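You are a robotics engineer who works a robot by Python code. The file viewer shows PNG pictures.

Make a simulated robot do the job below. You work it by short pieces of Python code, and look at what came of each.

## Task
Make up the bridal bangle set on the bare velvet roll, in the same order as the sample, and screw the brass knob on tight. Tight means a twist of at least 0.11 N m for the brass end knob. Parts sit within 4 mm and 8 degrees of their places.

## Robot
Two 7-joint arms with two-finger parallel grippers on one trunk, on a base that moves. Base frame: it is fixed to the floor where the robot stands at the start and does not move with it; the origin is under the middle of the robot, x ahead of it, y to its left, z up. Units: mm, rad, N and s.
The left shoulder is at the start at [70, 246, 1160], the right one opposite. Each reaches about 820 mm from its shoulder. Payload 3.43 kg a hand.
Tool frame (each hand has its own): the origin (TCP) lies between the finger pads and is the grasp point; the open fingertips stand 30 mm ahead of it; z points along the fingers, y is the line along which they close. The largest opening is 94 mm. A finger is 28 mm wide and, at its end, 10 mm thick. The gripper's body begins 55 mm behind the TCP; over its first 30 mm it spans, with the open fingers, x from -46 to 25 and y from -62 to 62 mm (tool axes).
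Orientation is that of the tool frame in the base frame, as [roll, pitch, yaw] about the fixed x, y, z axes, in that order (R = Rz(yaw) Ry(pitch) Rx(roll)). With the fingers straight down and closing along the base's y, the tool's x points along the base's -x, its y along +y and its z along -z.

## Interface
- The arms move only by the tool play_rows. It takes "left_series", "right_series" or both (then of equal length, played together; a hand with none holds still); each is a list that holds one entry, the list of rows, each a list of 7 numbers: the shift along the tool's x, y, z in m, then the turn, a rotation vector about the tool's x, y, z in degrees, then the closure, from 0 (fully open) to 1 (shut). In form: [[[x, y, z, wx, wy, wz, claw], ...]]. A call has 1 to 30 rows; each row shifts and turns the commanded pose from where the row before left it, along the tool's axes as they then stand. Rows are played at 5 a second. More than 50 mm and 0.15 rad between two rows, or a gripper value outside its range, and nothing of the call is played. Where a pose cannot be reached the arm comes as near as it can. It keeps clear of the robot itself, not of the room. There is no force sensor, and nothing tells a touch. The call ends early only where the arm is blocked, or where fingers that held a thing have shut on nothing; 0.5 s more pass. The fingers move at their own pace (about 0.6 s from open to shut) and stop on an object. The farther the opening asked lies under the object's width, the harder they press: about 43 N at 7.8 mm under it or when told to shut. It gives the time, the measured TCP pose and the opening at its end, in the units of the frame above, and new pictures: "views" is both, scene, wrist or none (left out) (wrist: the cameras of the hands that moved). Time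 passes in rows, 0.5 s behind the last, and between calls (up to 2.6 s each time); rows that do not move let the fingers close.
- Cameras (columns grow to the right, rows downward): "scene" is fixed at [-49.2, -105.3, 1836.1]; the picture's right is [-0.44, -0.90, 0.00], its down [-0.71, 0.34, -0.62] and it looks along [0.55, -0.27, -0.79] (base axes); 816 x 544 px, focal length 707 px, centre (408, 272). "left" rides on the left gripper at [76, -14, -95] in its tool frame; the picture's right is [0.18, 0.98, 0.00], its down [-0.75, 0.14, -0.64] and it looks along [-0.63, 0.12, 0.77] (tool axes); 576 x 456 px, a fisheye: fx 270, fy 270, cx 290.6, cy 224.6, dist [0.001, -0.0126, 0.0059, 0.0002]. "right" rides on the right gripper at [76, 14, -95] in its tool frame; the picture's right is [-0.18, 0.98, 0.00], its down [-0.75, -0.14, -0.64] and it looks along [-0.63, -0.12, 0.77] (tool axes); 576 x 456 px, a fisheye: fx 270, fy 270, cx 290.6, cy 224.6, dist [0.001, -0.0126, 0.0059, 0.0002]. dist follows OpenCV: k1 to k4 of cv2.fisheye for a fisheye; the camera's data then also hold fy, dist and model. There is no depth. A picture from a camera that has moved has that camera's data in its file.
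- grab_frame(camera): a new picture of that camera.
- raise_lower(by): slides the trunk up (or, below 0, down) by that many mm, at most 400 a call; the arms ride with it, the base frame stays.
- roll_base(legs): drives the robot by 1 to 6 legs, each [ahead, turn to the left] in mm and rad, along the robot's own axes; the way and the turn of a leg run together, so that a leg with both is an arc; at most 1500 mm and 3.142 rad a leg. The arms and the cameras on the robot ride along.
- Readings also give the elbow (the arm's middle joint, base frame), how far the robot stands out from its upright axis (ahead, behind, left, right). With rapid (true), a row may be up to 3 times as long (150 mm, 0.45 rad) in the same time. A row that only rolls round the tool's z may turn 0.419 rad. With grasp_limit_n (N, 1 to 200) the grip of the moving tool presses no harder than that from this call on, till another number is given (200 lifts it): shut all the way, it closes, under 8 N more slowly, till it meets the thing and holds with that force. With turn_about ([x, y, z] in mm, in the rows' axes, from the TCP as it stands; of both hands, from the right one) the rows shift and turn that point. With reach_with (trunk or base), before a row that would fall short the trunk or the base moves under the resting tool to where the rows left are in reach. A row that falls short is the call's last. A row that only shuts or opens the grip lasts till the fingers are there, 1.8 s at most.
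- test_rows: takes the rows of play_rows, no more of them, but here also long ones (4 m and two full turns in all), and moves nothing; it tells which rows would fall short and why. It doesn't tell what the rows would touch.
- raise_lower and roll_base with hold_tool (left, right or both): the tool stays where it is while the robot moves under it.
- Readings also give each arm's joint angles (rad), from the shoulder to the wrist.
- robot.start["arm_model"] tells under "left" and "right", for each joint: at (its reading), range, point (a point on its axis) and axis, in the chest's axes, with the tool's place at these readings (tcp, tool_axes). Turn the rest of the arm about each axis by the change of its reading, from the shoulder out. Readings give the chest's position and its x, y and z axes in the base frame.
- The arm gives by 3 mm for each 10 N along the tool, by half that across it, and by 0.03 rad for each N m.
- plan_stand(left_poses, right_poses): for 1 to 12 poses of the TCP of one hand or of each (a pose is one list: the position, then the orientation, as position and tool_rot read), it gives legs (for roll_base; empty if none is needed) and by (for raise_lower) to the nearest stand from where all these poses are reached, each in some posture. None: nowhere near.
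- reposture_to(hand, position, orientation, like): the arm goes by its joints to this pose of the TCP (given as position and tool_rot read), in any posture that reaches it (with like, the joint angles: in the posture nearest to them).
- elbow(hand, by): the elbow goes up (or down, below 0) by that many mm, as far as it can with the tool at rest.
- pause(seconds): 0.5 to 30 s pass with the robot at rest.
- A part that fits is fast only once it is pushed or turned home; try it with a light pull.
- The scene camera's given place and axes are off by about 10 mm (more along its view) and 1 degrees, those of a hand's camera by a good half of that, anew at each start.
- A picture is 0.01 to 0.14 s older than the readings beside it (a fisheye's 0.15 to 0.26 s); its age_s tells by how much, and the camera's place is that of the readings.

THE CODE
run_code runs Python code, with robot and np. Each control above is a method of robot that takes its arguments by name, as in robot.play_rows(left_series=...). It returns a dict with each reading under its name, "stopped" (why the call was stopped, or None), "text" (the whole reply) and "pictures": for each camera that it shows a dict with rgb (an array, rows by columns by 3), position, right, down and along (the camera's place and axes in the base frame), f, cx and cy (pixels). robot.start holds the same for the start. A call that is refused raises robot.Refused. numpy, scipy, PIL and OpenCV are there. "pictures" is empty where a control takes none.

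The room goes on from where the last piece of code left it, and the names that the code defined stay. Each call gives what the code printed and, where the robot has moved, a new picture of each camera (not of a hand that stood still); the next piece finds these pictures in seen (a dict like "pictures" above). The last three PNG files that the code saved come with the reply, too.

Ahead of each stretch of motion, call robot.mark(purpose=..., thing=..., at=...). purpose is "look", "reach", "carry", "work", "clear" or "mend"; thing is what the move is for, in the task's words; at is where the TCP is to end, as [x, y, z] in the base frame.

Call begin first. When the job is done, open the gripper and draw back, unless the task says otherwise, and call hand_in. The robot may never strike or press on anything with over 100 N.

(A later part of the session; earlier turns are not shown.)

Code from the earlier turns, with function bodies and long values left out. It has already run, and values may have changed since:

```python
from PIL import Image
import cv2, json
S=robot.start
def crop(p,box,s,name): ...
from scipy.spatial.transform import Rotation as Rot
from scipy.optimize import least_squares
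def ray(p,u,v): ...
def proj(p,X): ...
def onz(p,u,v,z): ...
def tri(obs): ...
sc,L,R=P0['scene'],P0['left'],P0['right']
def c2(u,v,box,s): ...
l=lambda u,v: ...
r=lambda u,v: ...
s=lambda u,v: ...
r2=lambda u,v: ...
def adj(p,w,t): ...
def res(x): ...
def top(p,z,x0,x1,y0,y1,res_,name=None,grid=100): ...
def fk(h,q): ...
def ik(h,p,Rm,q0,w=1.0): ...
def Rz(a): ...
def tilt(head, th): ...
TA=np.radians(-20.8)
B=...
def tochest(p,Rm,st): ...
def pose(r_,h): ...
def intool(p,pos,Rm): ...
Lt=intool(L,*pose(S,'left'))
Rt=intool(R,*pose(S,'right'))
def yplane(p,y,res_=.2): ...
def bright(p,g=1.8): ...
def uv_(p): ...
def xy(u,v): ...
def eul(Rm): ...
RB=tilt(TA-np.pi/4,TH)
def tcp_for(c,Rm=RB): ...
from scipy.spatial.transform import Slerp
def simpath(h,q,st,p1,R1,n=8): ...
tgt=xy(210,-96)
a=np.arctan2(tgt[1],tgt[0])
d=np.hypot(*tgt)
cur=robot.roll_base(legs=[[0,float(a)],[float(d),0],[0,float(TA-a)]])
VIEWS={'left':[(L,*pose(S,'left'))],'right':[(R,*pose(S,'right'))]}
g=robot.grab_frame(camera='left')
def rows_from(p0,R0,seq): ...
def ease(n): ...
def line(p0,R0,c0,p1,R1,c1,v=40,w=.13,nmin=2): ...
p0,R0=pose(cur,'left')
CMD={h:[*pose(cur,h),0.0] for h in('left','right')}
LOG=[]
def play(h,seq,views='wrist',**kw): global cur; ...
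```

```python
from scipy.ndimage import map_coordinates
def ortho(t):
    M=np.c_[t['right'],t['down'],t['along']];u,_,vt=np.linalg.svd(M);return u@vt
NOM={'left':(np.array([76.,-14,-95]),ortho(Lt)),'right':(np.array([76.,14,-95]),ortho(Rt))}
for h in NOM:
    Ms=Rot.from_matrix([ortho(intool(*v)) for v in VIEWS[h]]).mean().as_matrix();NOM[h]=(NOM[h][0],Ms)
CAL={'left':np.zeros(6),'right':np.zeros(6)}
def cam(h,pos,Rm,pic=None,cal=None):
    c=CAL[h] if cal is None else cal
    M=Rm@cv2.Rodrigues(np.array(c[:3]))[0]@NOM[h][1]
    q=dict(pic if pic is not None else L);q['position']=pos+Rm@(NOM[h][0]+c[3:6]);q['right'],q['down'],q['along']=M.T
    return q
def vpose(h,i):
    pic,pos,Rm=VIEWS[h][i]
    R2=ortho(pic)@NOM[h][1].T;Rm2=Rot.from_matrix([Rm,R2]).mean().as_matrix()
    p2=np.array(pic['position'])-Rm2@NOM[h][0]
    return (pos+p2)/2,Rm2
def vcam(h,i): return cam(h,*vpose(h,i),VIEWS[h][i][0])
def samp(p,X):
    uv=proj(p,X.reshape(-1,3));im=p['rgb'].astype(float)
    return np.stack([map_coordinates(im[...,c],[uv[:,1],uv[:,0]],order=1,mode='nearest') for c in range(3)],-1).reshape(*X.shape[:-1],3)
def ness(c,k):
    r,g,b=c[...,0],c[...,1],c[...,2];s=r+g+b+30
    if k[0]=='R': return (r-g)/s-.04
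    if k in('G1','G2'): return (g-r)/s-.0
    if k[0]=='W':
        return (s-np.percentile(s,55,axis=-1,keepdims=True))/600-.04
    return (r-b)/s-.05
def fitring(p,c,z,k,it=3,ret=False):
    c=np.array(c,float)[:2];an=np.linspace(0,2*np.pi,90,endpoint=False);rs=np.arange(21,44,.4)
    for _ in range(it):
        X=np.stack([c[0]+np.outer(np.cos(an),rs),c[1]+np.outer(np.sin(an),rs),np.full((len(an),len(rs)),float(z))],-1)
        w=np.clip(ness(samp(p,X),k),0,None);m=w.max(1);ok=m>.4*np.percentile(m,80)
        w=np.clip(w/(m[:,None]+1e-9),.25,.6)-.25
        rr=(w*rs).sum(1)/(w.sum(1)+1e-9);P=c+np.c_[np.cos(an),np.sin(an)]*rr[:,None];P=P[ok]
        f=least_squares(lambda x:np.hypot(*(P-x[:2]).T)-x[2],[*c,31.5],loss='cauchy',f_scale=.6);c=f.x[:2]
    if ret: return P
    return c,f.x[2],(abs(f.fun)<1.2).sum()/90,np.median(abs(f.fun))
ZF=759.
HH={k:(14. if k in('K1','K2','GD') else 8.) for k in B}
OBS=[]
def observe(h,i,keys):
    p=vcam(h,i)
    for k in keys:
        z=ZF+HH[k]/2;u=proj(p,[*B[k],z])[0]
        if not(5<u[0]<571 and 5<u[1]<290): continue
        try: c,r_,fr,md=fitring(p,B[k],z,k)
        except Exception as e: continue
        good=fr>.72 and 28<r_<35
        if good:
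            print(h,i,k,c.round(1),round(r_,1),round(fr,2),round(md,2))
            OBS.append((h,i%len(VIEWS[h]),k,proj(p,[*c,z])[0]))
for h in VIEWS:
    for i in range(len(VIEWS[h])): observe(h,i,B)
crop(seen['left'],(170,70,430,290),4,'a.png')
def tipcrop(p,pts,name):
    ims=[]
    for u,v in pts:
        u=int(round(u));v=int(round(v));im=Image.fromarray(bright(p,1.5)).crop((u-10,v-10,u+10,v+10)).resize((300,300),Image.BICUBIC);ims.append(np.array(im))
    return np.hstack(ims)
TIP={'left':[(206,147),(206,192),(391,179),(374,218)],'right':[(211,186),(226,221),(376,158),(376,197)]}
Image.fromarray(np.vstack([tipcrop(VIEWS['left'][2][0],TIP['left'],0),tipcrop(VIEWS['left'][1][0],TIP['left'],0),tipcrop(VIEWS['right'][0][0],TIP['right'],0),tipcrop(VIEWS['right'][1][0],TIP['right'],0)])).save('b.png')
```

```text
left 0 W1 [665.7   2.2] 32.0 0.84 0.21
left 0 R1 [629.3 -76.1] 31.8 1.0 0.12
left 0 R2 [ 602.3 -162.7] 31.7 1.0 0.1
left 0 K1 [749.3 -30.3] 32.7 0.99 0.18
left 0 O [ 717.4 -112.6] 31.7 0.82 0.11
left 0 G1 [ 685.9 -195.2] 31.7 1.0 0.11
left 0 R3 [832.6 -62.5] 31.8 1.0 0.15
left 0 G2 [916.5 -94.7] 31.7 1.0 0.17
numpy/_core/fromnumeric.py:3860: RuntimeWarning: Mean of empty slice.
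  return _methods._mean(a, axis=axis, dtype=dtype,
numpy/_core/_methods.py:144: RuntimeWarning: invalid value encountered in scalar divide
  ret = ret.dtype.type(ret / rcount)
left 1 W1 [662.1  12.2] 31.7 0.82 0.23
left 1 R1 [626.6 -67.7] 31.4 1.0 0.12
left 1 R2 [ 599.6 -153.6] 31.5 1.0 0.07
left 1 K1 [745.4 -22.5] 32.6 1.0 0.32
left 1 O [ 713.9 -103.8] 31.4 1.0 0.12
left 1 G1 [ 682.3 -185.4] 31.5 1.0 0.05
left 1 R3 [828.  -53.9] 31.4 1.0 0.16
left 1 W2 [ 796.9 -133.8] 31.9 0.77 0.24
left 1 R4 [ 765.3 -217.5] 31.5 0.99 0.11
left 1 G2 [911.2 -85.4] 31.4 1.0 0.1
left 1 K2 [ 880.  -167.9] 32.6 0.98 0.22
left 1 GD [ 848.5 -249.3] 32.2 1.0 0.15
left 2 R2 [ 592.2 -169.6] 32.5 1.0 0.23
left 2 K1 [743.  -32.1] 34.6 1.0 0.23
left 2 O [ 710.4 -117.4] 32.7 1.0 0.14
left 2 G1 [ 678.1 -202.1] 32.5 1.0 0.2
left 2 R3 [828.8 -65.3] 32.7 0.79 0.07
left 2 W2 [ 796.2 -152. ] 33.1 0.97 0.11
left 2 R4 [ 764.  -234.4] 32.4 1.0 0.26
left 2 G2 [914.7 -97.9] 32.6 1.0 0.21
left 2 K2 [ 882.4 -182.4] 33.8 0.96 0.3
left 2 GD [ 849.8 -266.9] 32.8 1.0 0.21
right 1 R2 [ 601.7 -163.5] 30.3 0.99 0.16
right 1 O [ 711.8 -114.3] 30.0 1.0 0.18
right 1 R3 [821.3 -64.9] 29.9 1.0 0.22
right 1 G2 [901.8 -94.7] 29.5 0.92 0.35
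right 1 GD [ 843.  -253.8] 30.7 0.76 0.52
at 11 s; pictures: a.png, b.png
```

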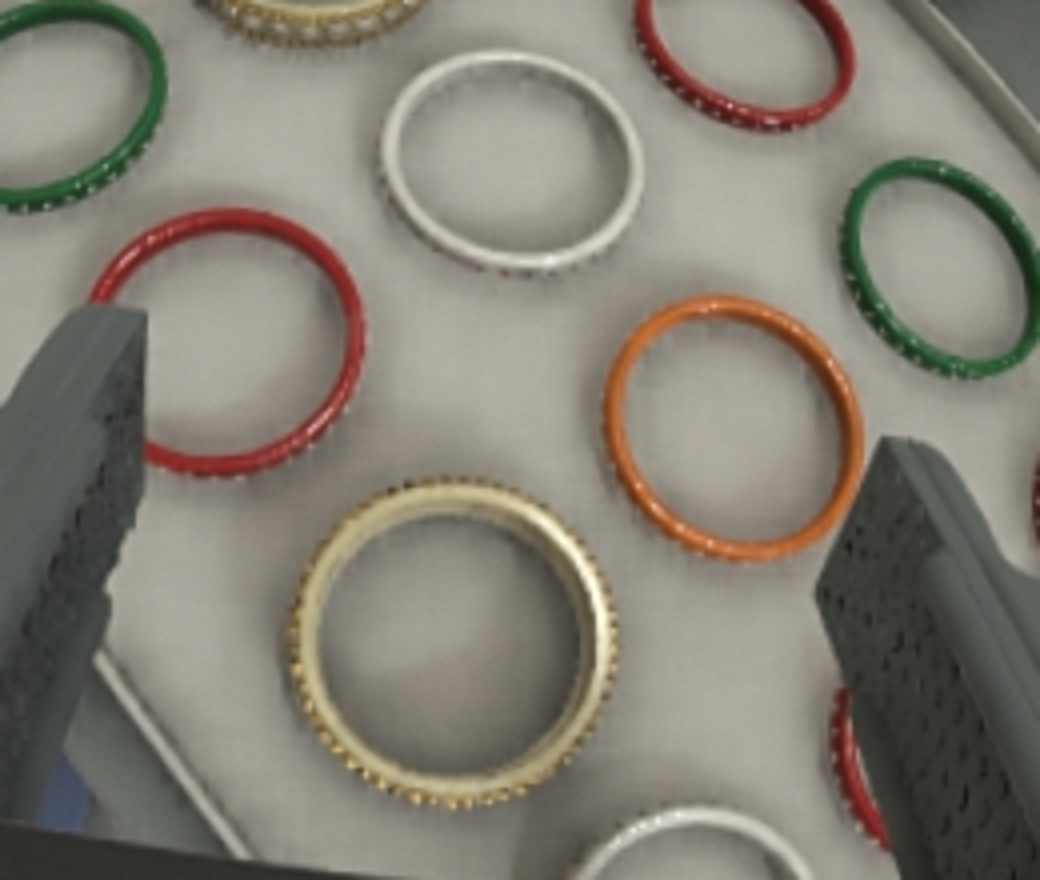

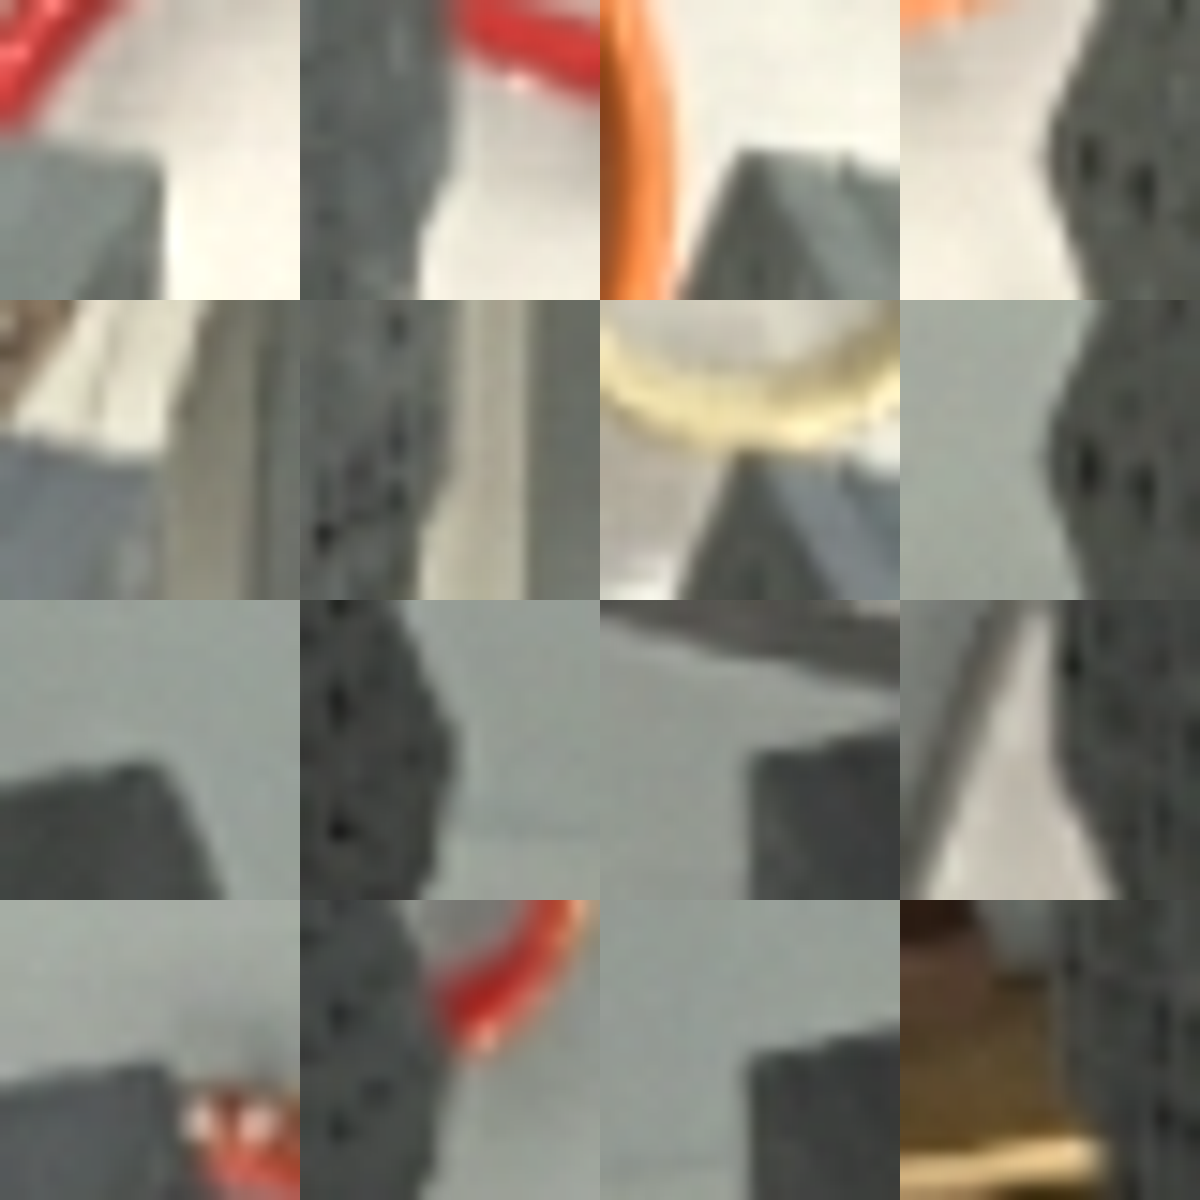

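```python
import warnings;warnings.filterwarnings('ignore')
TIP={'left':np.array([(206.4,147.2),(205.6,192.5),(389.8,178.4),(373.2,217.5)]),'right':np.array([(211.4,186.2),(226.2,220.2),(375.5,157.8),(375.8,197.2)])}
PT={'stud':np.array([600.,-311,900]),'top':np.array([600.,-311,889]),'cFL':np.array([630.,85,773]),'cBR':np.array([895.,-347,773]),'cFR':np.array([522.,-203,773]),'lid':np.array([510.,-525,775])}
POBS=[('left',0,'stud',c2(116,324,(50,30),4)),('left',0,'top',c2(132,314,(50,30),4)),('right',0,'stud',c2(311,638,(260,150),5)),('right',0,'top',c2(307,608,(260,150),5)),
('left',1,'stud',c2(212,107,(260,0),4.5)),('left',1,'top',c2(210,109,(260,0),4.5)),('right',1,'stud',c2(551,619,(440,70),6)),('right',1,'top',c2(528,598,(440,70),6)),
('left',0,'cFL',c2(1095,375,(50,30),4)),('left',1,'cFL',c2(1100,213,(260,0),4.5)),('right',0,'cFL',c2(1188,275,(260,150),5)),
('left',0,'cFR',c2(499,69,(50,30),4)),('left',2,'cFR',(501.5,210)),('right',1,'cFR',c2(520,30,(440,70),6)),
('right',0,'lid',c2(130,273,(150,130),4)),('right',1,'lid',(361.5,133))]
del PT['cBR']
KEYS=list(B);B={k:np.array(v,float) for k,v in B.items()};VD={}
def bundle(verbose=True):
    global ZF,HK,WT
    vs=sorted({(o[0],o[1]) for o in OBS+POBS});pk=list(PT)
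    vp={v:vpose(*v) for v in vs}
    x0=np.r_[CAL['left'],CAL['right'],ZF,3.,0.,13.5,0,0,0,np.concatenate([B[k] for k in KEYS]),np.concatenate([PT[k] for k in pk]),np.concatenate([VD.get(v,np.zeros(6)) for v in vs])]
    def un(x):
        i=19;b={k:x[i+2*j:i+2*j+2] for j,k in enumerate(KEYS)};i+=24
        pt={k:x[i+3*j:i+3*j+3] for j,k in enumerate(pk)};i+=3*len(pk)
        return {'left':x[:6],'right':x[6:12]},b,pt,{v:x[i+6*j:i+6*j+6] for j,v in enumerate(vs)}
    ob={v:[o for o in OBS if o[:2]==v] for v in vs};po={v:[o for o in POBS if o[:2]==v] for v in vs}
    def f(x,show=False):
        cal,b,pt,vd=un(x);out=[]
        for v in vs:
            pos,Rm=vp[v];pos=pos+vd[v][3:];Rm=cv2.Rodrigues(vd[v][:3])[0]@Rm
            if v[1]==0: Q=cv2.Rodrigues(np.array([0,0,x[18]]))[0];pos=Q@pos+[x[16],x[17],0];Rm=Q@Rm
            p=cam(v[0],pos,Rm,None,cal[v[0]])
            X=[[*b[o[2]],x[12]+4+(x[13] if HH[o[2]]>9 else x[14] if o[2][0]=='W' else 0)] for o in ob[v]]+[pt[o[2]] for o in po[v]]
            sg=np.array([.2 if o[2][0] in'RGO' and o[2]!='GD' else .5 for o in ob[v]]+[.5]*len(po[v]))
            e=proj(p,np.array(X))-np.array([o[3] for o in ob[v]+po[v]])
            if show: print(v,'rms',np.sqrt((e**2).mean()).round(2),'max',abs(e).max().round(2),vd[v][3:].round(1),(vd[v][:3]*1000).round(1))
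            out+=[(e/sg[:,None]).ravel(),vd[v][:3]/.0007,vd[v][3:]/.45]
        for h in cal:
            w=x[15];X=np.array([[w,-47.05,30],[-w,-47.05,30],[w,47.05,30],[-w,47.05,30]])
            e=proj(cam(h,np.zeros(3),np.eye(3),None,cal[h]),X)-TIP[h]
            if show: print(h,'tips',e.ravel().round(1))
            out+=[e.ravel()/.6,cal[h][:3]/.01,cal[h][3:]/5]
        out.append([(x[13]-3)/2,x[14]/2,(x[15]-13.5)/1,x[16]/2,x[17]/2,x[18]/.003])
        return np.concatenate(out)
    r_=least_squares(f,x0,loss='soft_l1',f_scale=2,x_scale='jac',max_nfev=25);x=r_.x;f(x,verbose)
    cal,b,pt,vd=un(x);CAL.update(cal);B.update(b);PT.update(pt);VD.update(vd);ZF=x[12]
    sd=np.sqrt(np.diag(np.linalg.pinv(r_.jac.T@r_.jac)))
    print('cal',x[:12].round(3),'sd',sd[:13].round(3));print('mid z thin',x[12]+4,'extra',x[13:19].round(3))
    print({k:v.round(1).tolist() for k,v in {**B,**PT}.items()})
bundle()
OBS.clear()
for h in VIEWS:
    for i in range(len(VIEWS[h])): observe(h,i,B)
bundle()
```

```text
('left', 0) rms 0.16 max 0.49 [-0.2 -0.2  0.1] [-0.2  0.1 -0.2]
('left', 1) rms 0.12 max 0.34 [-0.1 -0.   0.2] [ 0.1 -0.1  0.6]
('left', 2) rms 0.11 max 0.4 [ 0.1  0.  -0.5] [ 0.1 -0.2 -0.2]
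('right', 0) rms 0.24 max 0.37 [0.2 0.2 0.2] [ 0.1 -0.2  0.2]
('right', 1) rms 0.17 max 0.33 [ 0.  0. -0.] [-0.   0.2 -0.3]
left tips [ 0.1  0.1  0.1 -0.1  0.3  0.1 -0.2 -0. ]
right tips [-0.  -0.2 -0.1  0.3 -0.3  0.   0.2 -0.4]
cal [-3.000e-03  6.000e-03  1.000e-03 -7.111e+00 -2.742e+00  7.114e+00
 -3.000e-03 -3.000e-03  1.100e-02  7.181e+00 -8.090e-01 -5.348e+00] sd [0.001 0.001 0.002 0.368 0.298 0.417 0.002 0.002 0.002 0.478 0.362 0.534
 0.789]
mid z thin 766.6348511488542 extra [ 2.5510e+00  2.5230e+00  1.3223e+01 -1.1700e-01 -1.5100e-01  1.0000e-03]
{'W1': [664.6, 0.9], 'R1': [630.0, -75.6], 'R2': [603.5, -160.1], 'K1': [746.5, -30.8], 'O': [715.4, -111.2], 'G1': [684.5, -191.4], 'R3': [827.3, -62.3], 'W2': [795.9, -142.5], 'R4': [765.7, -222.7], 'G2': [908.5, -93.4], 'K2': [878.1, -173.9], 'GD': [847.0, -254.1], 'stud': [606.0, -314.0, 894.2], 'top': [605.9, -314.0, 883.6], 'cFL': [630.8, 80.6, 772.3], 'cFR': [524.4, -197.0, 772.6], 'lid': [496.0, -525.3, 784.2]}
left 0 W1 [6.657e+02 6.000e-01] 31.2 0.86 0.21
left 0 R1 [630.1 -75.7] 31.0 1.0 0.09
left 0 R2 [ 603.6 -160.2] 30.9 1.0 0.09
left 0 K1 [746.8 -31.2] 31.8 0.99 0.17
left 0 O [ 715.7 -111.3] 30.8 0.82 0.09
left 0 G1 [ 684.8 -191.7] 30.8 1.0 0.11
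left 0 R3 [827.5 -62.6] 30.9 1.0 0.12
left 0 G2 [908.7 -93.8] 30.7 1.0 0.13
left 1 W1 [665.3   2.7] 31.1 0.83 0.25
left 1 R1 [630.3 -75.7] 30.8 1.0 0.11
left 1 R2 [ 603.8 -159.9] 30.9 1.0 0.07
left 1 K1 [746.7 -31.7] 32.0 1.0 0.29
left 1 O [ 715.7 -111.4] 30.7 1.0 0.12
left 1 G1 [ 684.7 -191.3] 30.8 1.0 0.07
left 1 R3 [827.4 -62.9] 30.7 1.0 0.11
left 1 W2 [ 796.8 -141.1] 31.2 0.77 0.22
left 1 R4 [ 765.7 -222.9] 30.8 0.99 0.11
left 1 G2 [908.4 -94. ] 30.7 1.0 0.12
left 1 K2 [ 877.6 -174.7] 31.8 0.98 0.19
left 1 GD [ 846.6 -254.3] 31.4 1.0 0.16
left 2 R2 [ 603.  -160.7] 30.8 1.0 0.17
left 2 K1 [746.4 -30.7] 32.7 0.99 0.23
left 2 O [ 715.2 -111.5] 31.0 1.0 0.11
left 2 G1 [ 684.2 -191.9] 30.9 1.0 0.16
left 2 R3 [827.4 -62.5] 31.0 0.79 0.06
left 2 W2 [ 796.4 -144.6] 31.5 0.96 0.09
left 2 R4 [ 765.7 -223.1] 30.8 1.0 0.19
left 2 G2 [908.8 -93.7] 30.9 1.0 0.17
left 2 K2 [ 878.1 -173.8] 32.1 0.97 0.27
left 2 GD [ 847.  -254.4] 31.3 1.0 0.2
right 1 R2 [ 603.2 -160.2] 30.7 0.99 0.16
right 1 O [ 715.4 -111.2] 30.5 0.99 0.24
right 1 R3 [827.5 -61.7] 30.5 0.99 0.27
right 1 G2 [909.1 -92.5] 30.1 0.9 0.43
right 1 GD [ 846.5 -253.5] 31.1 0.73 0.46
('left', 0) rms 0.16 max 0.49 [-0.2 -0.2  0.1] [-0.2  0.1 -0.2]
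('left', 1) rms 0.12 max 0.34 [-0.1 -0.   0.2] [ 0.1 -0.1  0.6]
('left', 2) rms 0.11 max 0.4 [ 0.1  0.  -0.5] [ 0.2 -0.2 -0.2]
('right', 0) rms 0.23 max 0.37 [0.2 0.2 0.2] [ 0.1 -0.2  0.2]
('right', 1) rms 0.17 max 0.33 [0. 0. 0.] [-0.   0.2 -0.3]
left tips [ 0.1  0.1  0.1 -0.1  0.3  0.1 -0.2 -0. ]
right tips [-0.  -0.2 -0.1  0.3 -0.3  0.   0.2 -0.4]
cal [-3.000e-03  6.000e-03  1.000e-03 -7.108e+00 -2.737e+00  7.118e+00
 -3.000e-03 -3.000e-03  1.100e-02  7.187e+00 -8.030e-01 -5.348e+00] sd [0.001 0.001 0.002 0.368 0.298 0.417 0.002 0.002 0.002 0.479 0.362 0.535
 0.79 ]
mid z thin 766.6377649587849 extra [ 2.5510e+00  2.4860e+00  1.3223e+01 -1.0400e-01 -1.3700e-01  1.0000e-03]
{'W1': [664.6, 0.8], 'R1': [630.0, -75.6], 'R2': [603.5, -160.1], 'K1': [746.5, -30.8], 'O': [715.4, -111.2], 'G1': [684.5, -191.4], 'R3': [827.3, -62.3], 'W2': [795.9, -142.5], 'R4': [765.7, -222.7], 'G2': [908.5, -93.5], 'K2': [878.1, -173.9], 'GD': [846.9, -254.0], 'stud': [606.0, -314.0, 894.2], 'top': [605.9, -314.0, 883.6], 'cFL': [630.9, 80.6, 772.3], 'cFR': [524.4, -197.0, 772.6], 'lid': [496.0, -525.4, 784.2]}
at 11 s; pictures: none, as the robot has not moved
```

```python
def circ(c,r_,z,n=90): a=np.linspace(0,2*np.pi,n,endpoint=False);return np.c_[c[0]+r_*np.cos(a),c[1]+r_*np.sin(a),np.full(n,float(z))]
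def over(p,sets,size=600,g=1.4,pad=6):
    uv=[proj(p,X) for X in sets];al=np.vstack(uv);c=(al.min(0)+al.max(0))/2;hw=int((al.max(0)-al.min(0)).max()/2+pad)
    x0,y0=int(c[0])-hw,int(c[1])-hw;s=size/(2*hw)
    im=np.array(Image.fromarray(bright(p,g)).crop((x0,y0,x0+2*hw,y0+2*hw)).resize((size,size),Image.BICUBIC))
    cols=[(0,255,255),(255,0,255),(0,255,0),(255,255,255),(255,0,0),(0,100,255)]
    for j,U in enumerate(uv):
        for u,v in U: cv2.circle(im,(int(round((u+.5-x0)*s-.5)),int(round((v+.5-y0)*s-.5))),1,cols[j%6],-1)
    return im
ROLL=PT['top'][:2].copy()
sets=[circ(ROLL,24,883.6,40),circ(ROLL,24,775,40),circ(ROLL,45,775,50),circ(ROLL,55,760,60),circ(ROLL,55,767,60),circ(ROLL,2.5,895,8)]
ims=[over(vcam(*v),sets,500) for v in[('left',0),('left',1),('left',2),('right',0),('right',1)]]
ims.append(over(vcam('left',2),[circ(B['GD'],32,763,40),circ(B['GD'],32,776,40)],500))
Image.fromarray(np.vstack([np.hstack(ims[:3]),np.hstack(ims[3:])])).save('a.png')
for v,k in [(('left',2),'R2'),(('left',2),'R4'),(('left',2),'O'),(('left',2),'G1'),(('right',1),'R2'),(('left',2),'K2'),(('left',2),'GD')]:
    p=vcam(*v);c=B[k];z=766.6+(2.5 if HH[k]>9 else 0);an=np.linspace(0,2*np.pi,90,endpoint=False);rs=np.arange(15,48,.2)
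    X=np.stack([c[0]+np.outer(np.cos(an),rs),c[1]+np.outer(np.sin(an),rs),np.full((90,len(rs)),z)],-1)
    cc=samp(p,X);w={'R':cc[...,0]-cc[...,1]}.get(k[0],cc[...,1]-cc[...,0] if k=='G1' else cc[...,0]-cc[...,2]);w=w-np.percentile(w,10,axis=1,keepdims=True)
    wd=(w>.45*w.max(1,keepdims=True)).sum(1)*.2
    d=X[:,80]-p['position'];sl=abs((d[:,0]*np.cos(an)+d[:,1]*np.sin(an))/d[:,2])
    print(v,k,'sq fit',np.sqrt(abs(np.polyfit(sl**2,wd**2,1))).round(1),'lin',np.polyfit(sl,wd,1).round(1))
```

```text
('left', 2) R2 sq fit [8.  4.7] lin [5.2 3.9]
('left', 2) R4 sq fit [8.5 4.4] lin [5.6 3.7]
('left', 2) O sq fit [8.3 4.6] lin [4.2 4.2]
('left', 2) G1 sq fit [7.9 4.4] lin [4.8 3.8]
('right', 1) R2 sq fit [8.6 7.4] lin [5.2 6.3]
('left', 2) K2 sq fit [14.2  5. ] lin [9.8 4.4]
('left', 2) GD sq fit [12.7  6. ] lin [9.3 4.7]
at 11 s; pictures: a.png
```

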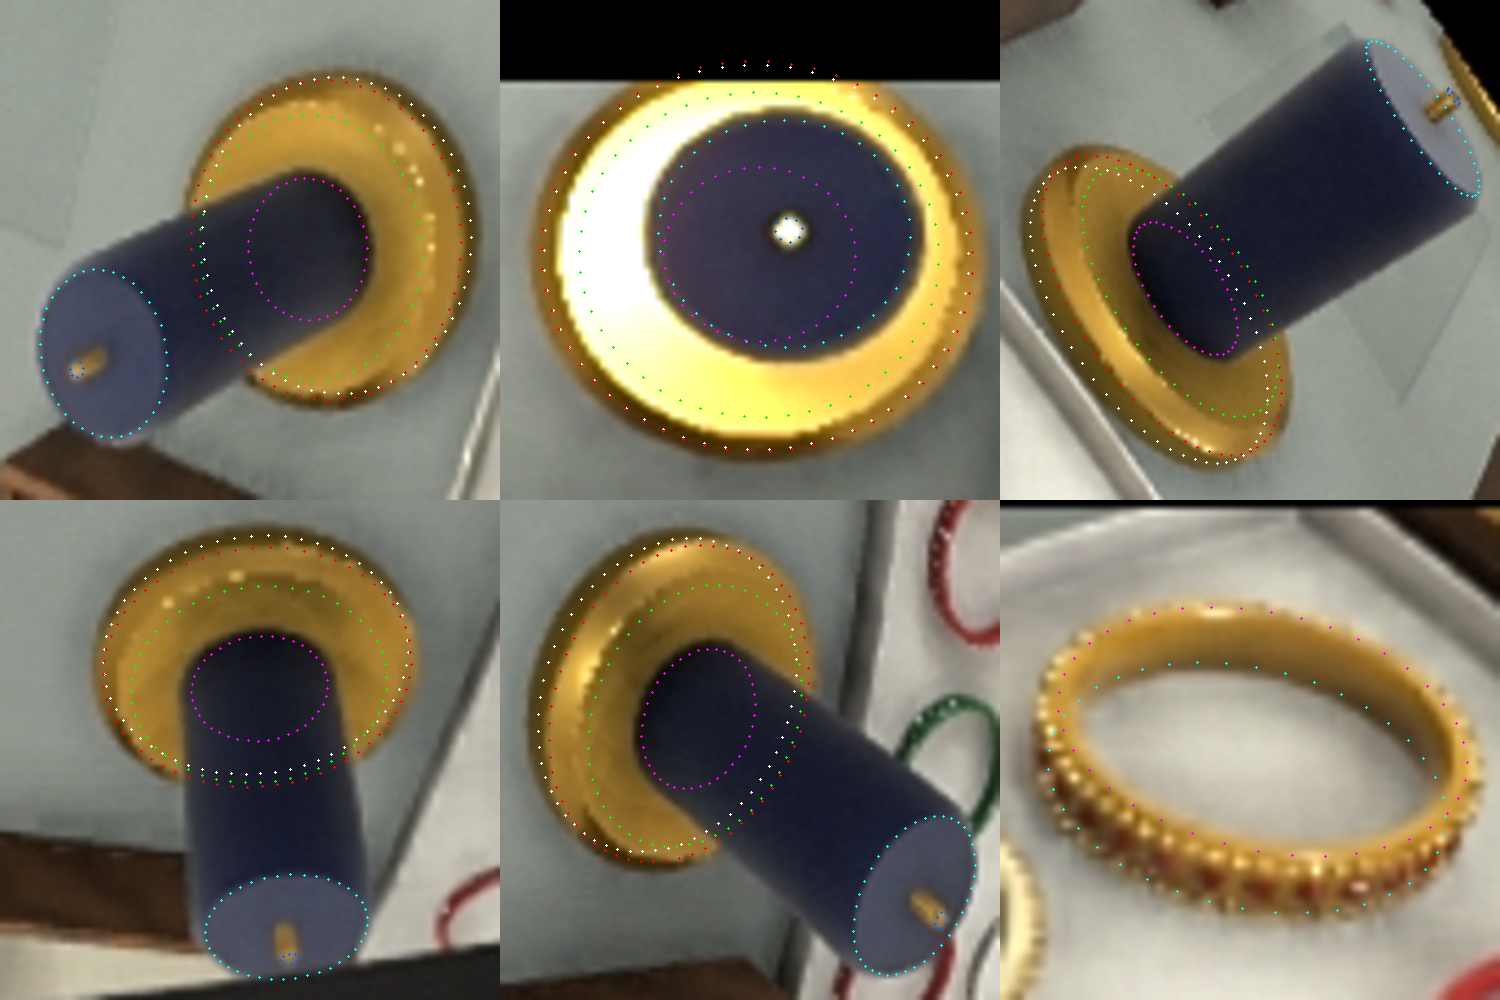

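```python
CP=np.array([-13.5,0,30.]);HD=np.array([np.cos(TA-np.pi/4),np.sin(TA-np.pi/4),0]);LAT=np.cross([0,0,1],HD)
def tcp_for(c,Rm=None): return np.array(c,float)-(RB if Rm is None else Rm)@CP
COPEN=1-85/94.1
robot.mark(purpose='reach',thing='first pale gold bangle',at=tcp_for([*B['K1'],764.5]).round().tolist())
play('left',line(*CMD['left'],tcp_for([*B['K1'],788])+[1,-1.2,.6],RB,COPEN,v=25))
def corner_now():
    p,Rm=vpose('left',-1);return p+Rm@CP
print('corner',corner_now().round(1))
observe('left',len(VIEWS['left'])-1,B);bundle()
```

```text
left t 12.2 pos [740.6 -18.9 817.1] err [-1.5  1.  -1.6] rot err [-0.0013 -0.0001  0.002 ] open 85.0 q [2.131, 1.138, 0.192, 1.812, 0.632, -0.3, 0.927]
corner [747.2 -31.2 788.1]
left 3 R2 [ 603.  -160.9] 30.6 0.99 0.25
left 3 K1 [745.8 -31.2] 32.9 0.89 0.41
left 3 O [ 714.9 -111.9] 30.8 0.91 0.15
left 3 G1 [ 683.9 -192.3] 30.7 0.98 0.32
left 3 R3 [826.9 -63. ] 31.0 0.92 0.18
left 3 W2 [ 796.3 -145.9] 31.6 0.84 0.13
left 3 R4 [ 765.2 -223.3] 30.6 1.0 0.28
left 3 G2 [908.  -94.2] 30.6 1.0 0.25
('left', 0) rms 0.16 max 0.48 [-0.2 -0.2  0. ] [-0.2  0.1 -0.2]
('left', 1) rms 0.13 max 0.35 [-0.1 -0.1  0.2] [ 0.1 -0.1  0.6]
('left', 2) rms 0.11 max 0.4 [-0.2 -0.2 -0.4] [ 0.1 -0.1 -0.3]
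('left', 3) rms 0.07 max 0.18 [ 0.2  0.3 -0. ] [ 0.1 -0.1 -0. ]
('right', 0) rms 0.24 max 0.38 [0.2 0.2 0.2] [ 0.2 -0.2  0.2]
('right', 1) rms 0.17 max 0.33 [ 0.1 -0.   0. ] [-0.   0.2 -0.3]
left tips [ 0.2  0.1  0.1 -0.1  0.3  0.1 -0.2 -0. ]
right tips [-0.  -0.2 -0.1  0.3 -0.3 -0.   0.1 -0.4]
cal [-3.000e-03  6.000e-03  1.000e-03 -7.143e+00 -2.735e+00  7.074e+00
 -3.000e-03 -3.000e-03  1.100e-02  7.183e+00 -8.120e-01 -5.343e+00] sd [0.001 0.001 0.002 0.361 0.279 0.415 0.002 0.002 0.001 0.478 0.353 0.532
 0.659]
mid z thin 766.870278037506 extra [ 2.5480e+00  2.6700e+00  1.3222e+01 -5.0000e-02 -2.5800e-01  1.0000e-03]
{'W1': [664.4, 0.5], 'R1': [629.8, -75.8], 'R2': [603.4, -160.3], 'K1': [746.2, -30.9], 'O': [715.2, -111.4], 'G1': [684.3, -191.6], 'R3': [827.1, -62.6], 'W2': [795.6, -142.7], 'R4': [765.4, -222.8], 'G2': [908.1, -93.7], 'K2': [877.8, -174.1], 'GD': [846.6, -254.2], 'stud': [605.9, -314.1, 894.3], 'top': [605.8, -314.1, 883.8], 'cFL': [630.7, 80.3, 772.5], 'cFR': [524.3, -197.2, 772.8], 'lid': [495.9, -525.4, 784.4]}
at 12 s; pictures: scene, left
```

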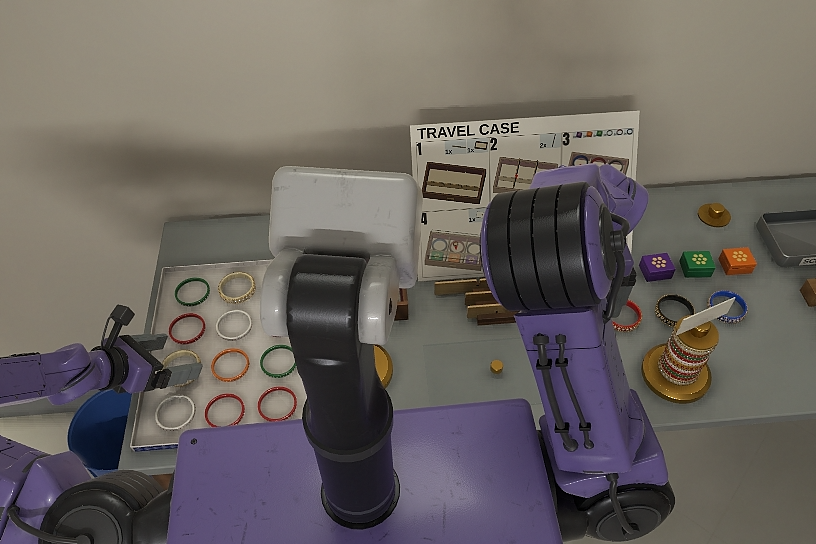

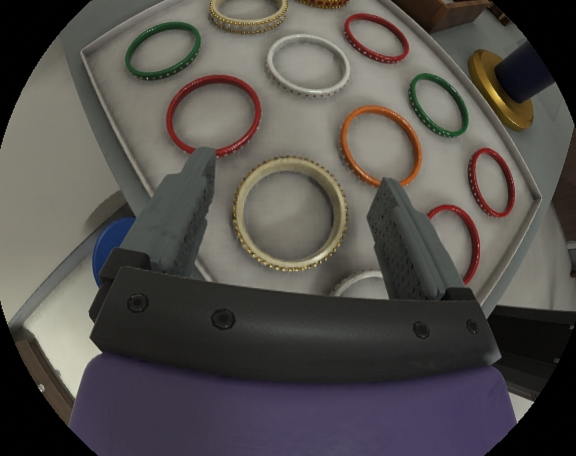

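```python
def grasp(k,zc):
    d=np.r_[B[k],zc]-corner_now();p0,R0,c0=CMD['left']
    sq=line(p0,R0,c0,p0+d,R0,c0,v=10,nmin=3)
    sq+=[(p0+d,R0,c0),(p0+d,R0,1.0)]
    play('left',sq,grasp_limit_n=8);print('corner',corner_now().round(1))
grasp('K1',764.6)
crop(cur['pictures']['left'],(170,130,430,320),4,'a.png')
```

```text
left t 14.6 pos [739.8 -18.6 794.5] err [-1.2  1.  -0.7] rot err [-0.0007 -0.0015  0.0036] open 70.1 q [1.969, 1.157, 0.318, 1.761, 0.656, -0.302, 0.862]
corner [745.4 -30.7 764.1]
at 15 s; pictures: scene, left, a.png
```

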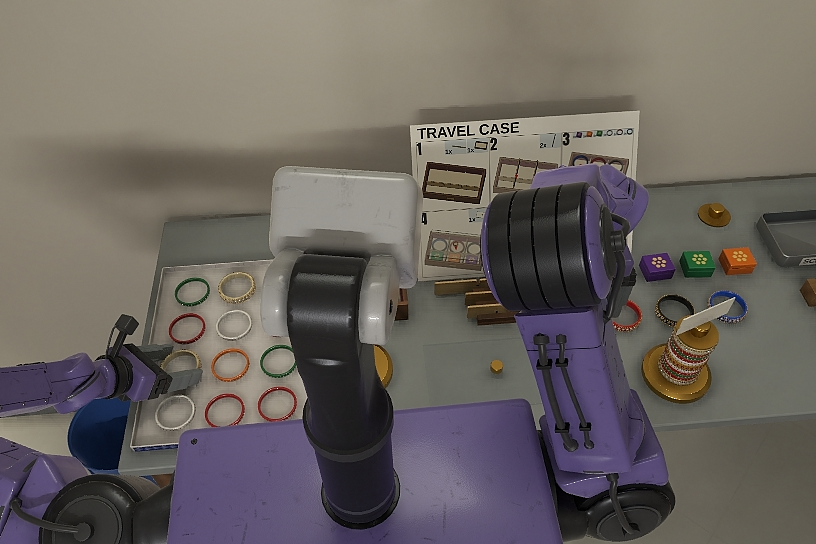

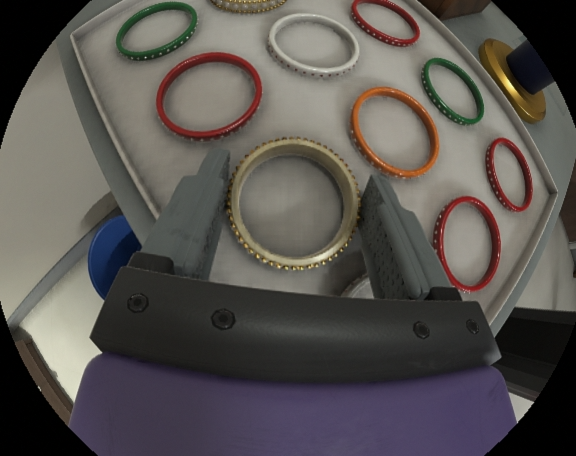

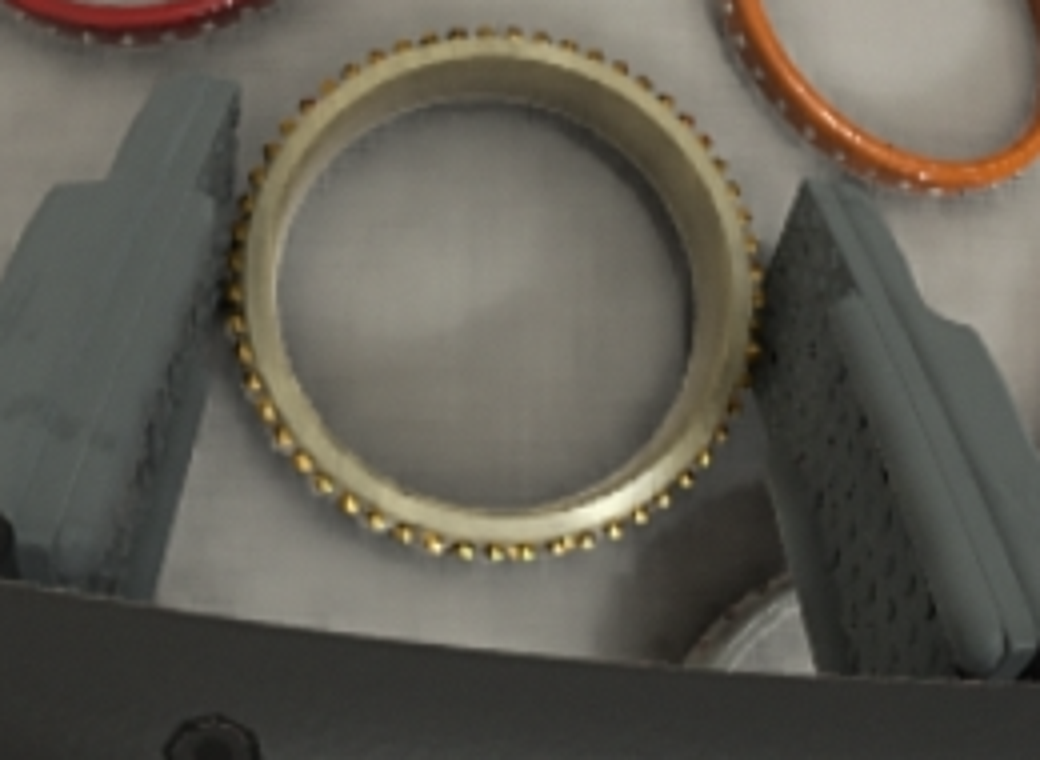

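```python
def smooth(pts,rad):
    pts=[np.array(p,float) for p in pts];out=[pts[0]]
    for i in range(1,len(pts)-1):
        a,b,c=pts[i-1:i+2];r_=rad[i-1] if hasattr(rad,'__len__') else rad
        la,lc=np.linalg.norm(a-b),np.linalg.norm(c-b)
        A=b+(a-b)/la*min(r_,la*(.95 if i==1 else .5));C=b+(c-b)/lc*min(r_,lc*(.95 if i==len(pts)-2 else .5))
        out+=[(1-t)**2*A+2*t*(1-t)*b+t*t*C for t in np.linspace(0,1,12)]
    return np.array(out+[pts[-1]])
def timed(P,v=38,acc=11):
    s=np.r_[0,np.cumsum(np.linalg.norm(np.diff(P,axis=0),axis=1))];n=2
    while True:
        i=np.arange(n);st=np.minimum(v,np.minimum((i+.6)*acc,(n-i-.6)*acc*.8))
        if st.sum()>=s[-1]: break
        n+=1
    ss=np.cumsum(st)*s[-1]/st.sum()
    return np.c_[[np.interp(ss,s,P[:,j]) for j in range(3)]].T,ss/s[-1]
def offs(h='left',n=4):
    return np.mean([l[2]-l[1][0] for l in LOG if l[0]==h][-n:],0)
def cpath(way,rad,c,**kw):
    p0,R0,c0=CMD['left'];o=offs()
    P,_=timed(smooth([p0]+[tcp_for(w)-o for w in way],rad),**kw);return [(p,RB,c) for p in P]
def carry(k,name):
    robot.mark(purpose='carry',thing=name,at=tcp_for([*ROLL,STACK+2]).round().tolist())
    b=np.r_[B[k],0];r_=np.r_[ROLL,0];d=(b-r_)/np.linalg.norm(b-r_);D=np.linalg.norm(b-r_)
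    play('left',cpath([b+[0,0,825 if D>220 else 860],r_+d*85+[0,0,922],r_+[0,0,916],r_+[0,0,892]],[45,40,20],1.0))
    print('corner',corner_now().round(1))
STACK=776.5
print(offs());carry('K1','first pale gold bangle')
crop(cur['pictures']['left'],(200,115,390,290),5.5,'a.png')
```

```text
[-1.23207445  1.10431209 -0.94149717]
left t 18.1 pos [ 601.2 -303.4  922.5] err [-0.5 -0.4 -0.5] rot err [-0.0016 -0.0019  0.0046] open 70.1 q [1.908, 0.644, 0.887, 2.203, 0.302, 0.675, 1.288]
corner [ 606.7 -315.1  893.4]
at 18 s; pictures: scene, left, a.png
```

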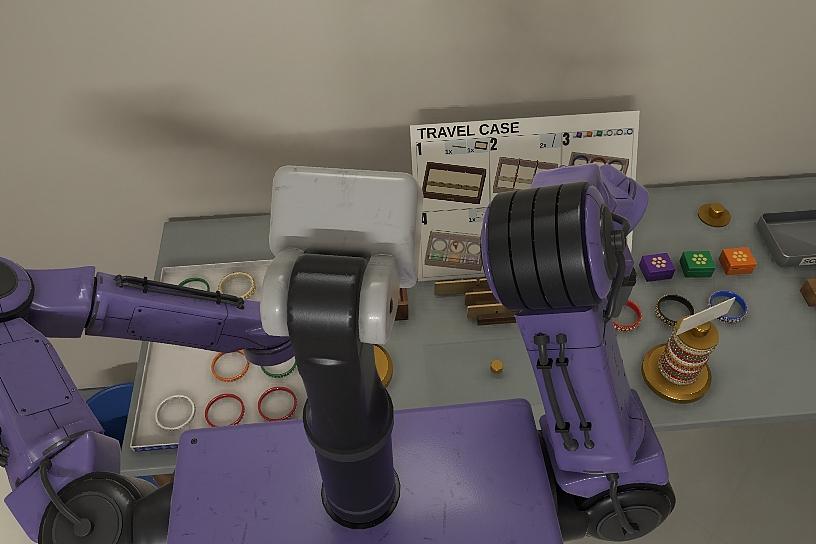

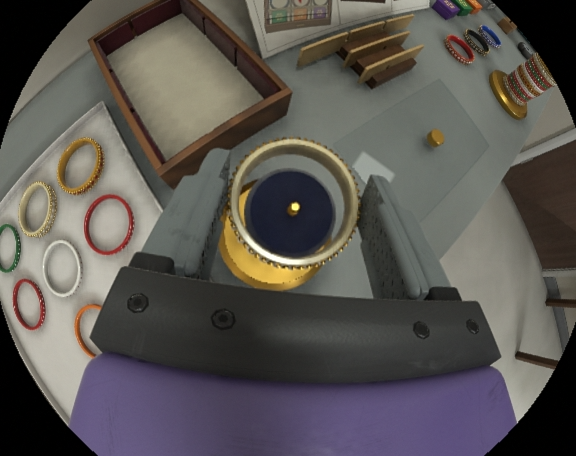

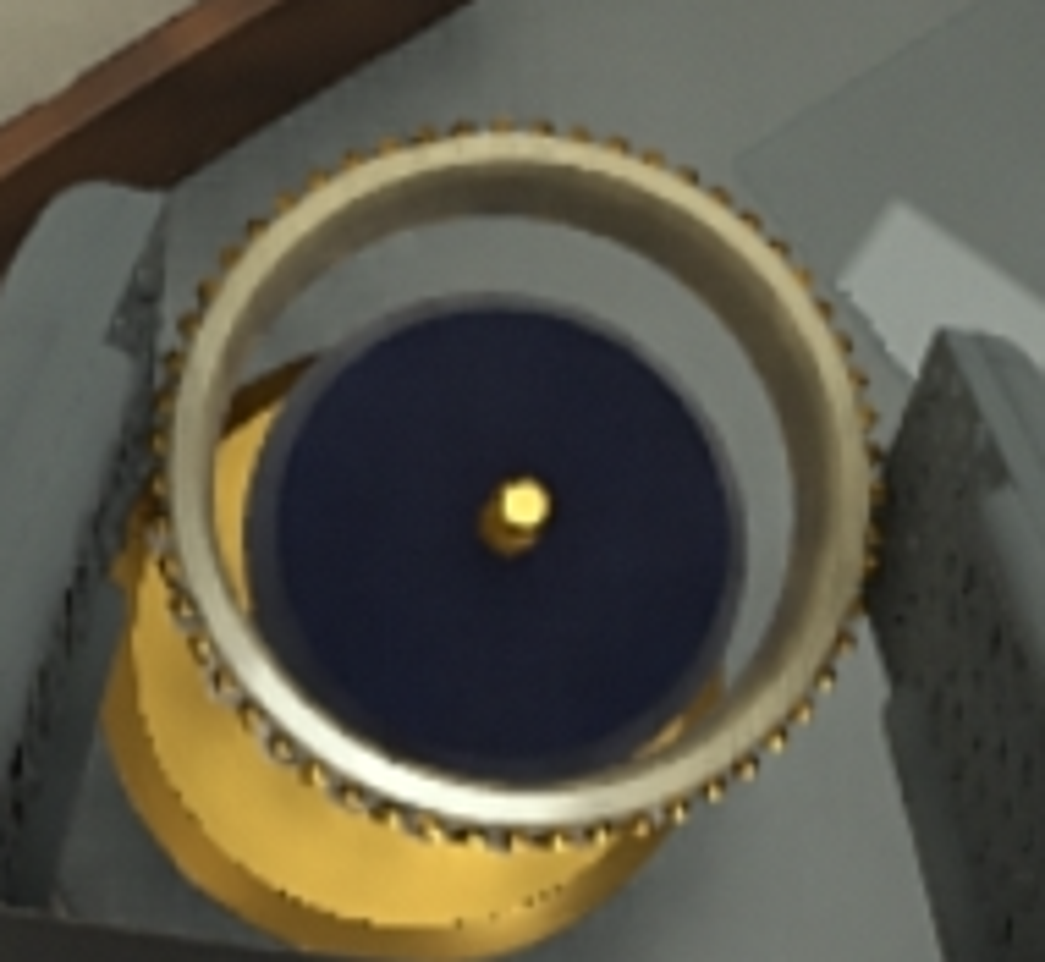

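```python
i=len(VIEWS['left'])-1
POBS+=[('left',i,'stud',c2(524,502,(200,115),5.5))]
observe('left',i,['GD','R4','K2','W2','G2']);bundle(False)
p=vcam('left',-1);cn=corner_now()
def fitc(P):
    f=least_squares(lambda x:np.hypot(*(P[:,:2]-x[:2]).T)-x[2],[*P[:,:2].mean(0),28],loss='cauchy',f_scale=.4);return f.x.round(2)
cc=lambda pts,z:fitc(np.array([onz(p,*c2(u,v,(200,115),5.5),z) for u,v in pts]))
print('corner',cn,'stud',onz(p,*c2(524,502,(200,115),5.5),894.5))
print('roll top',cc([(500,309),(277,540),(730,545),(335,395),(660,380),(345,700),(665,700)],883.8))
print('roll out',cc([(490,291),(244,550),(748,550),(320,360),(672,372),(724,660)],877))
print('ring bottom inner',cc([(490,214),(360,248),(650,255),(760,375),(795,510),(770,630),(290,305)],cn[2]-1.3))
print('ring top inner',cc([(525,160),(215,480),(525,792),(835,480),(305,700),(300,265),(745,695)],cn[2]-1.3+14))
print('fit',fitring(p,cn,cn[2]+5.5,'K1'))
print('grasp pic fit',fitring(vcam('left',-2),B['K1'],769.6,'K1'))
Image.fromarray(over(p,[circ(cn,28.7,cn[2]-1.3),circ(cn,28.7,cn[2]+12.7),circ(ROLL,27,877),circ(ROLL,24,883.8),circ(ROLL,50,776.5)],900,1.2)).save('a.png')
```

```text
left 5 GD [ 846. -255.] 31.3 1.0 0.25
left 5 R4 [ 765.  -223.8] 30.8 1.0 0.11
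left 5 K2 [ 876.3 -175.7] 31.9 0.97 0.3
left 5 W2 [ 797.1 -142.3] 31.2 0.88 0.1
cal [-3.000e-03  6.000e-03  1.000e-03 -7.071e+00 -2.727e+00  7.023e+00
 -3.000e-03 -4.000e-03  1.100e-02  7.263e+00 -7.310e-01 -5.325e+00] sd [0.001 0.001 0.001 0.347 0.258 0.416 0.002 0.002 0.001 0.468 0.342 0.523
 0.603]
mid z thin 766.6218226065747 extra [ 2.4930e+00  2.7180e+00  1.3229e+01 -3.4900e-01 -4.7100e-01  1.0000e-03]
{'W1': [664.3, 0.4], 'R1': [629.8, -76.0], 'R2': [603.3, -160.6], 'K1': [746.2, -31.1], 'O': [715.2, -111.6], 'G1': [684.3, -191.9], 'R3': [827.2, -62.7], 'W2': [795.7, -142.9], 'R4': [765.5, -223.1], 'G2': [908.4, -93.9], 'K2': [877.9, -174.4], 'GD': [846.8, -254.4], 'stud': [605.6, -314.6, 894.6], 'top': [605.7, -314.3, 883.8], 'cFL': [630.7, 80.2, 772.2], 'cFR': [524.2, -197.4, 772.6], 'lid': [495.7, -525.6, 784.9]}
corner [ 606.73711248 -315.12943548  893.41967343] stud [ 605.41481986 -315.23291041  894.5       ]
roll top [ 604.96 -314.42   23.98]
roll out [ 605.12 -315.27   27.87]
ring bottom inner [ 606.9  -316.48   29.21]
ring top inner [ 606.38 -315.1    28.47]
fit (array([ 608.20126476, -311.88796892]), np.float64(36.015094034898375), np.float64(0.35555555555555557), np.float64(0.9825427495850363))
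grasp pic fit (array([745.71293628, -31.01391588]), np.float64(33.00177737995896), np.float64(0.8555555555555555), np.float64(0.5231901173584248))
at 18 s; pictures: a.png
```

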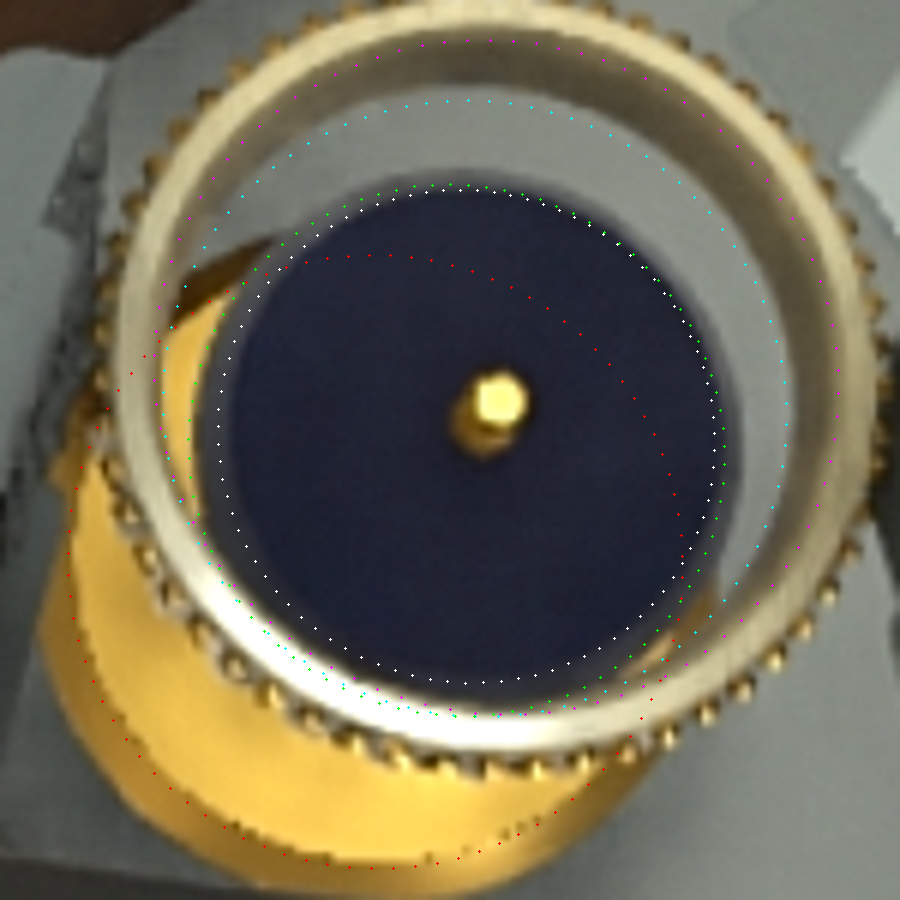

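```python
ROLL=np.array([605.5,-314.7])
def lower(dxy,z1,v=16,first=True):
    p0,R0,c0=CMD['left'];cn=corner_now();dz=z1-cn[2];d=np.r_[dxy,0]
    if first:
        sq=[(p0+d+[0,0,-2],R0,c0),(p0+d+[0,0,-7],R0,c0)]
        z=-7;st=8
        while z>dz:
            z=max(dz,z-min(st,max(3,(z-dz)*.55)));st=min(v,st+2.5);sq.append((p0+d+[0,0,z],R0,c0))
    else: sq=line(p0,R0,c0,p0+d+[0,0,dz],R0,c0,v=9)
    play('left',sq);print('corner',corner_now().round(1))
def showroll(zs=()):
    p=vcam('left',-1);cn=corner_now()
    Image.fromarray(over(p,[circ(cn,31,cn[2]+z,45) for z in zs]+[circ(ROLL,24,883.8,45),circ(ROLL,2.5,894.6,10),circ(ROLL,50,776.5)],900,1.2)).save('a.png')
lower([-1.2,0.1],812);showroll([12])
```

```text
left t 20.6 pos [ 599.9 -302.   841.7] err [-0.6  0.9  0.1] rot err [-0.0016 -0.0019  0.0046] open 70.1 q [1.627, 0.618, 0.908, 2.072, 0.016, 0.695, 1.363]
corner [ 605.7 -314.8  812. ]
at 21 s; pictures: scene, left, a.png
```

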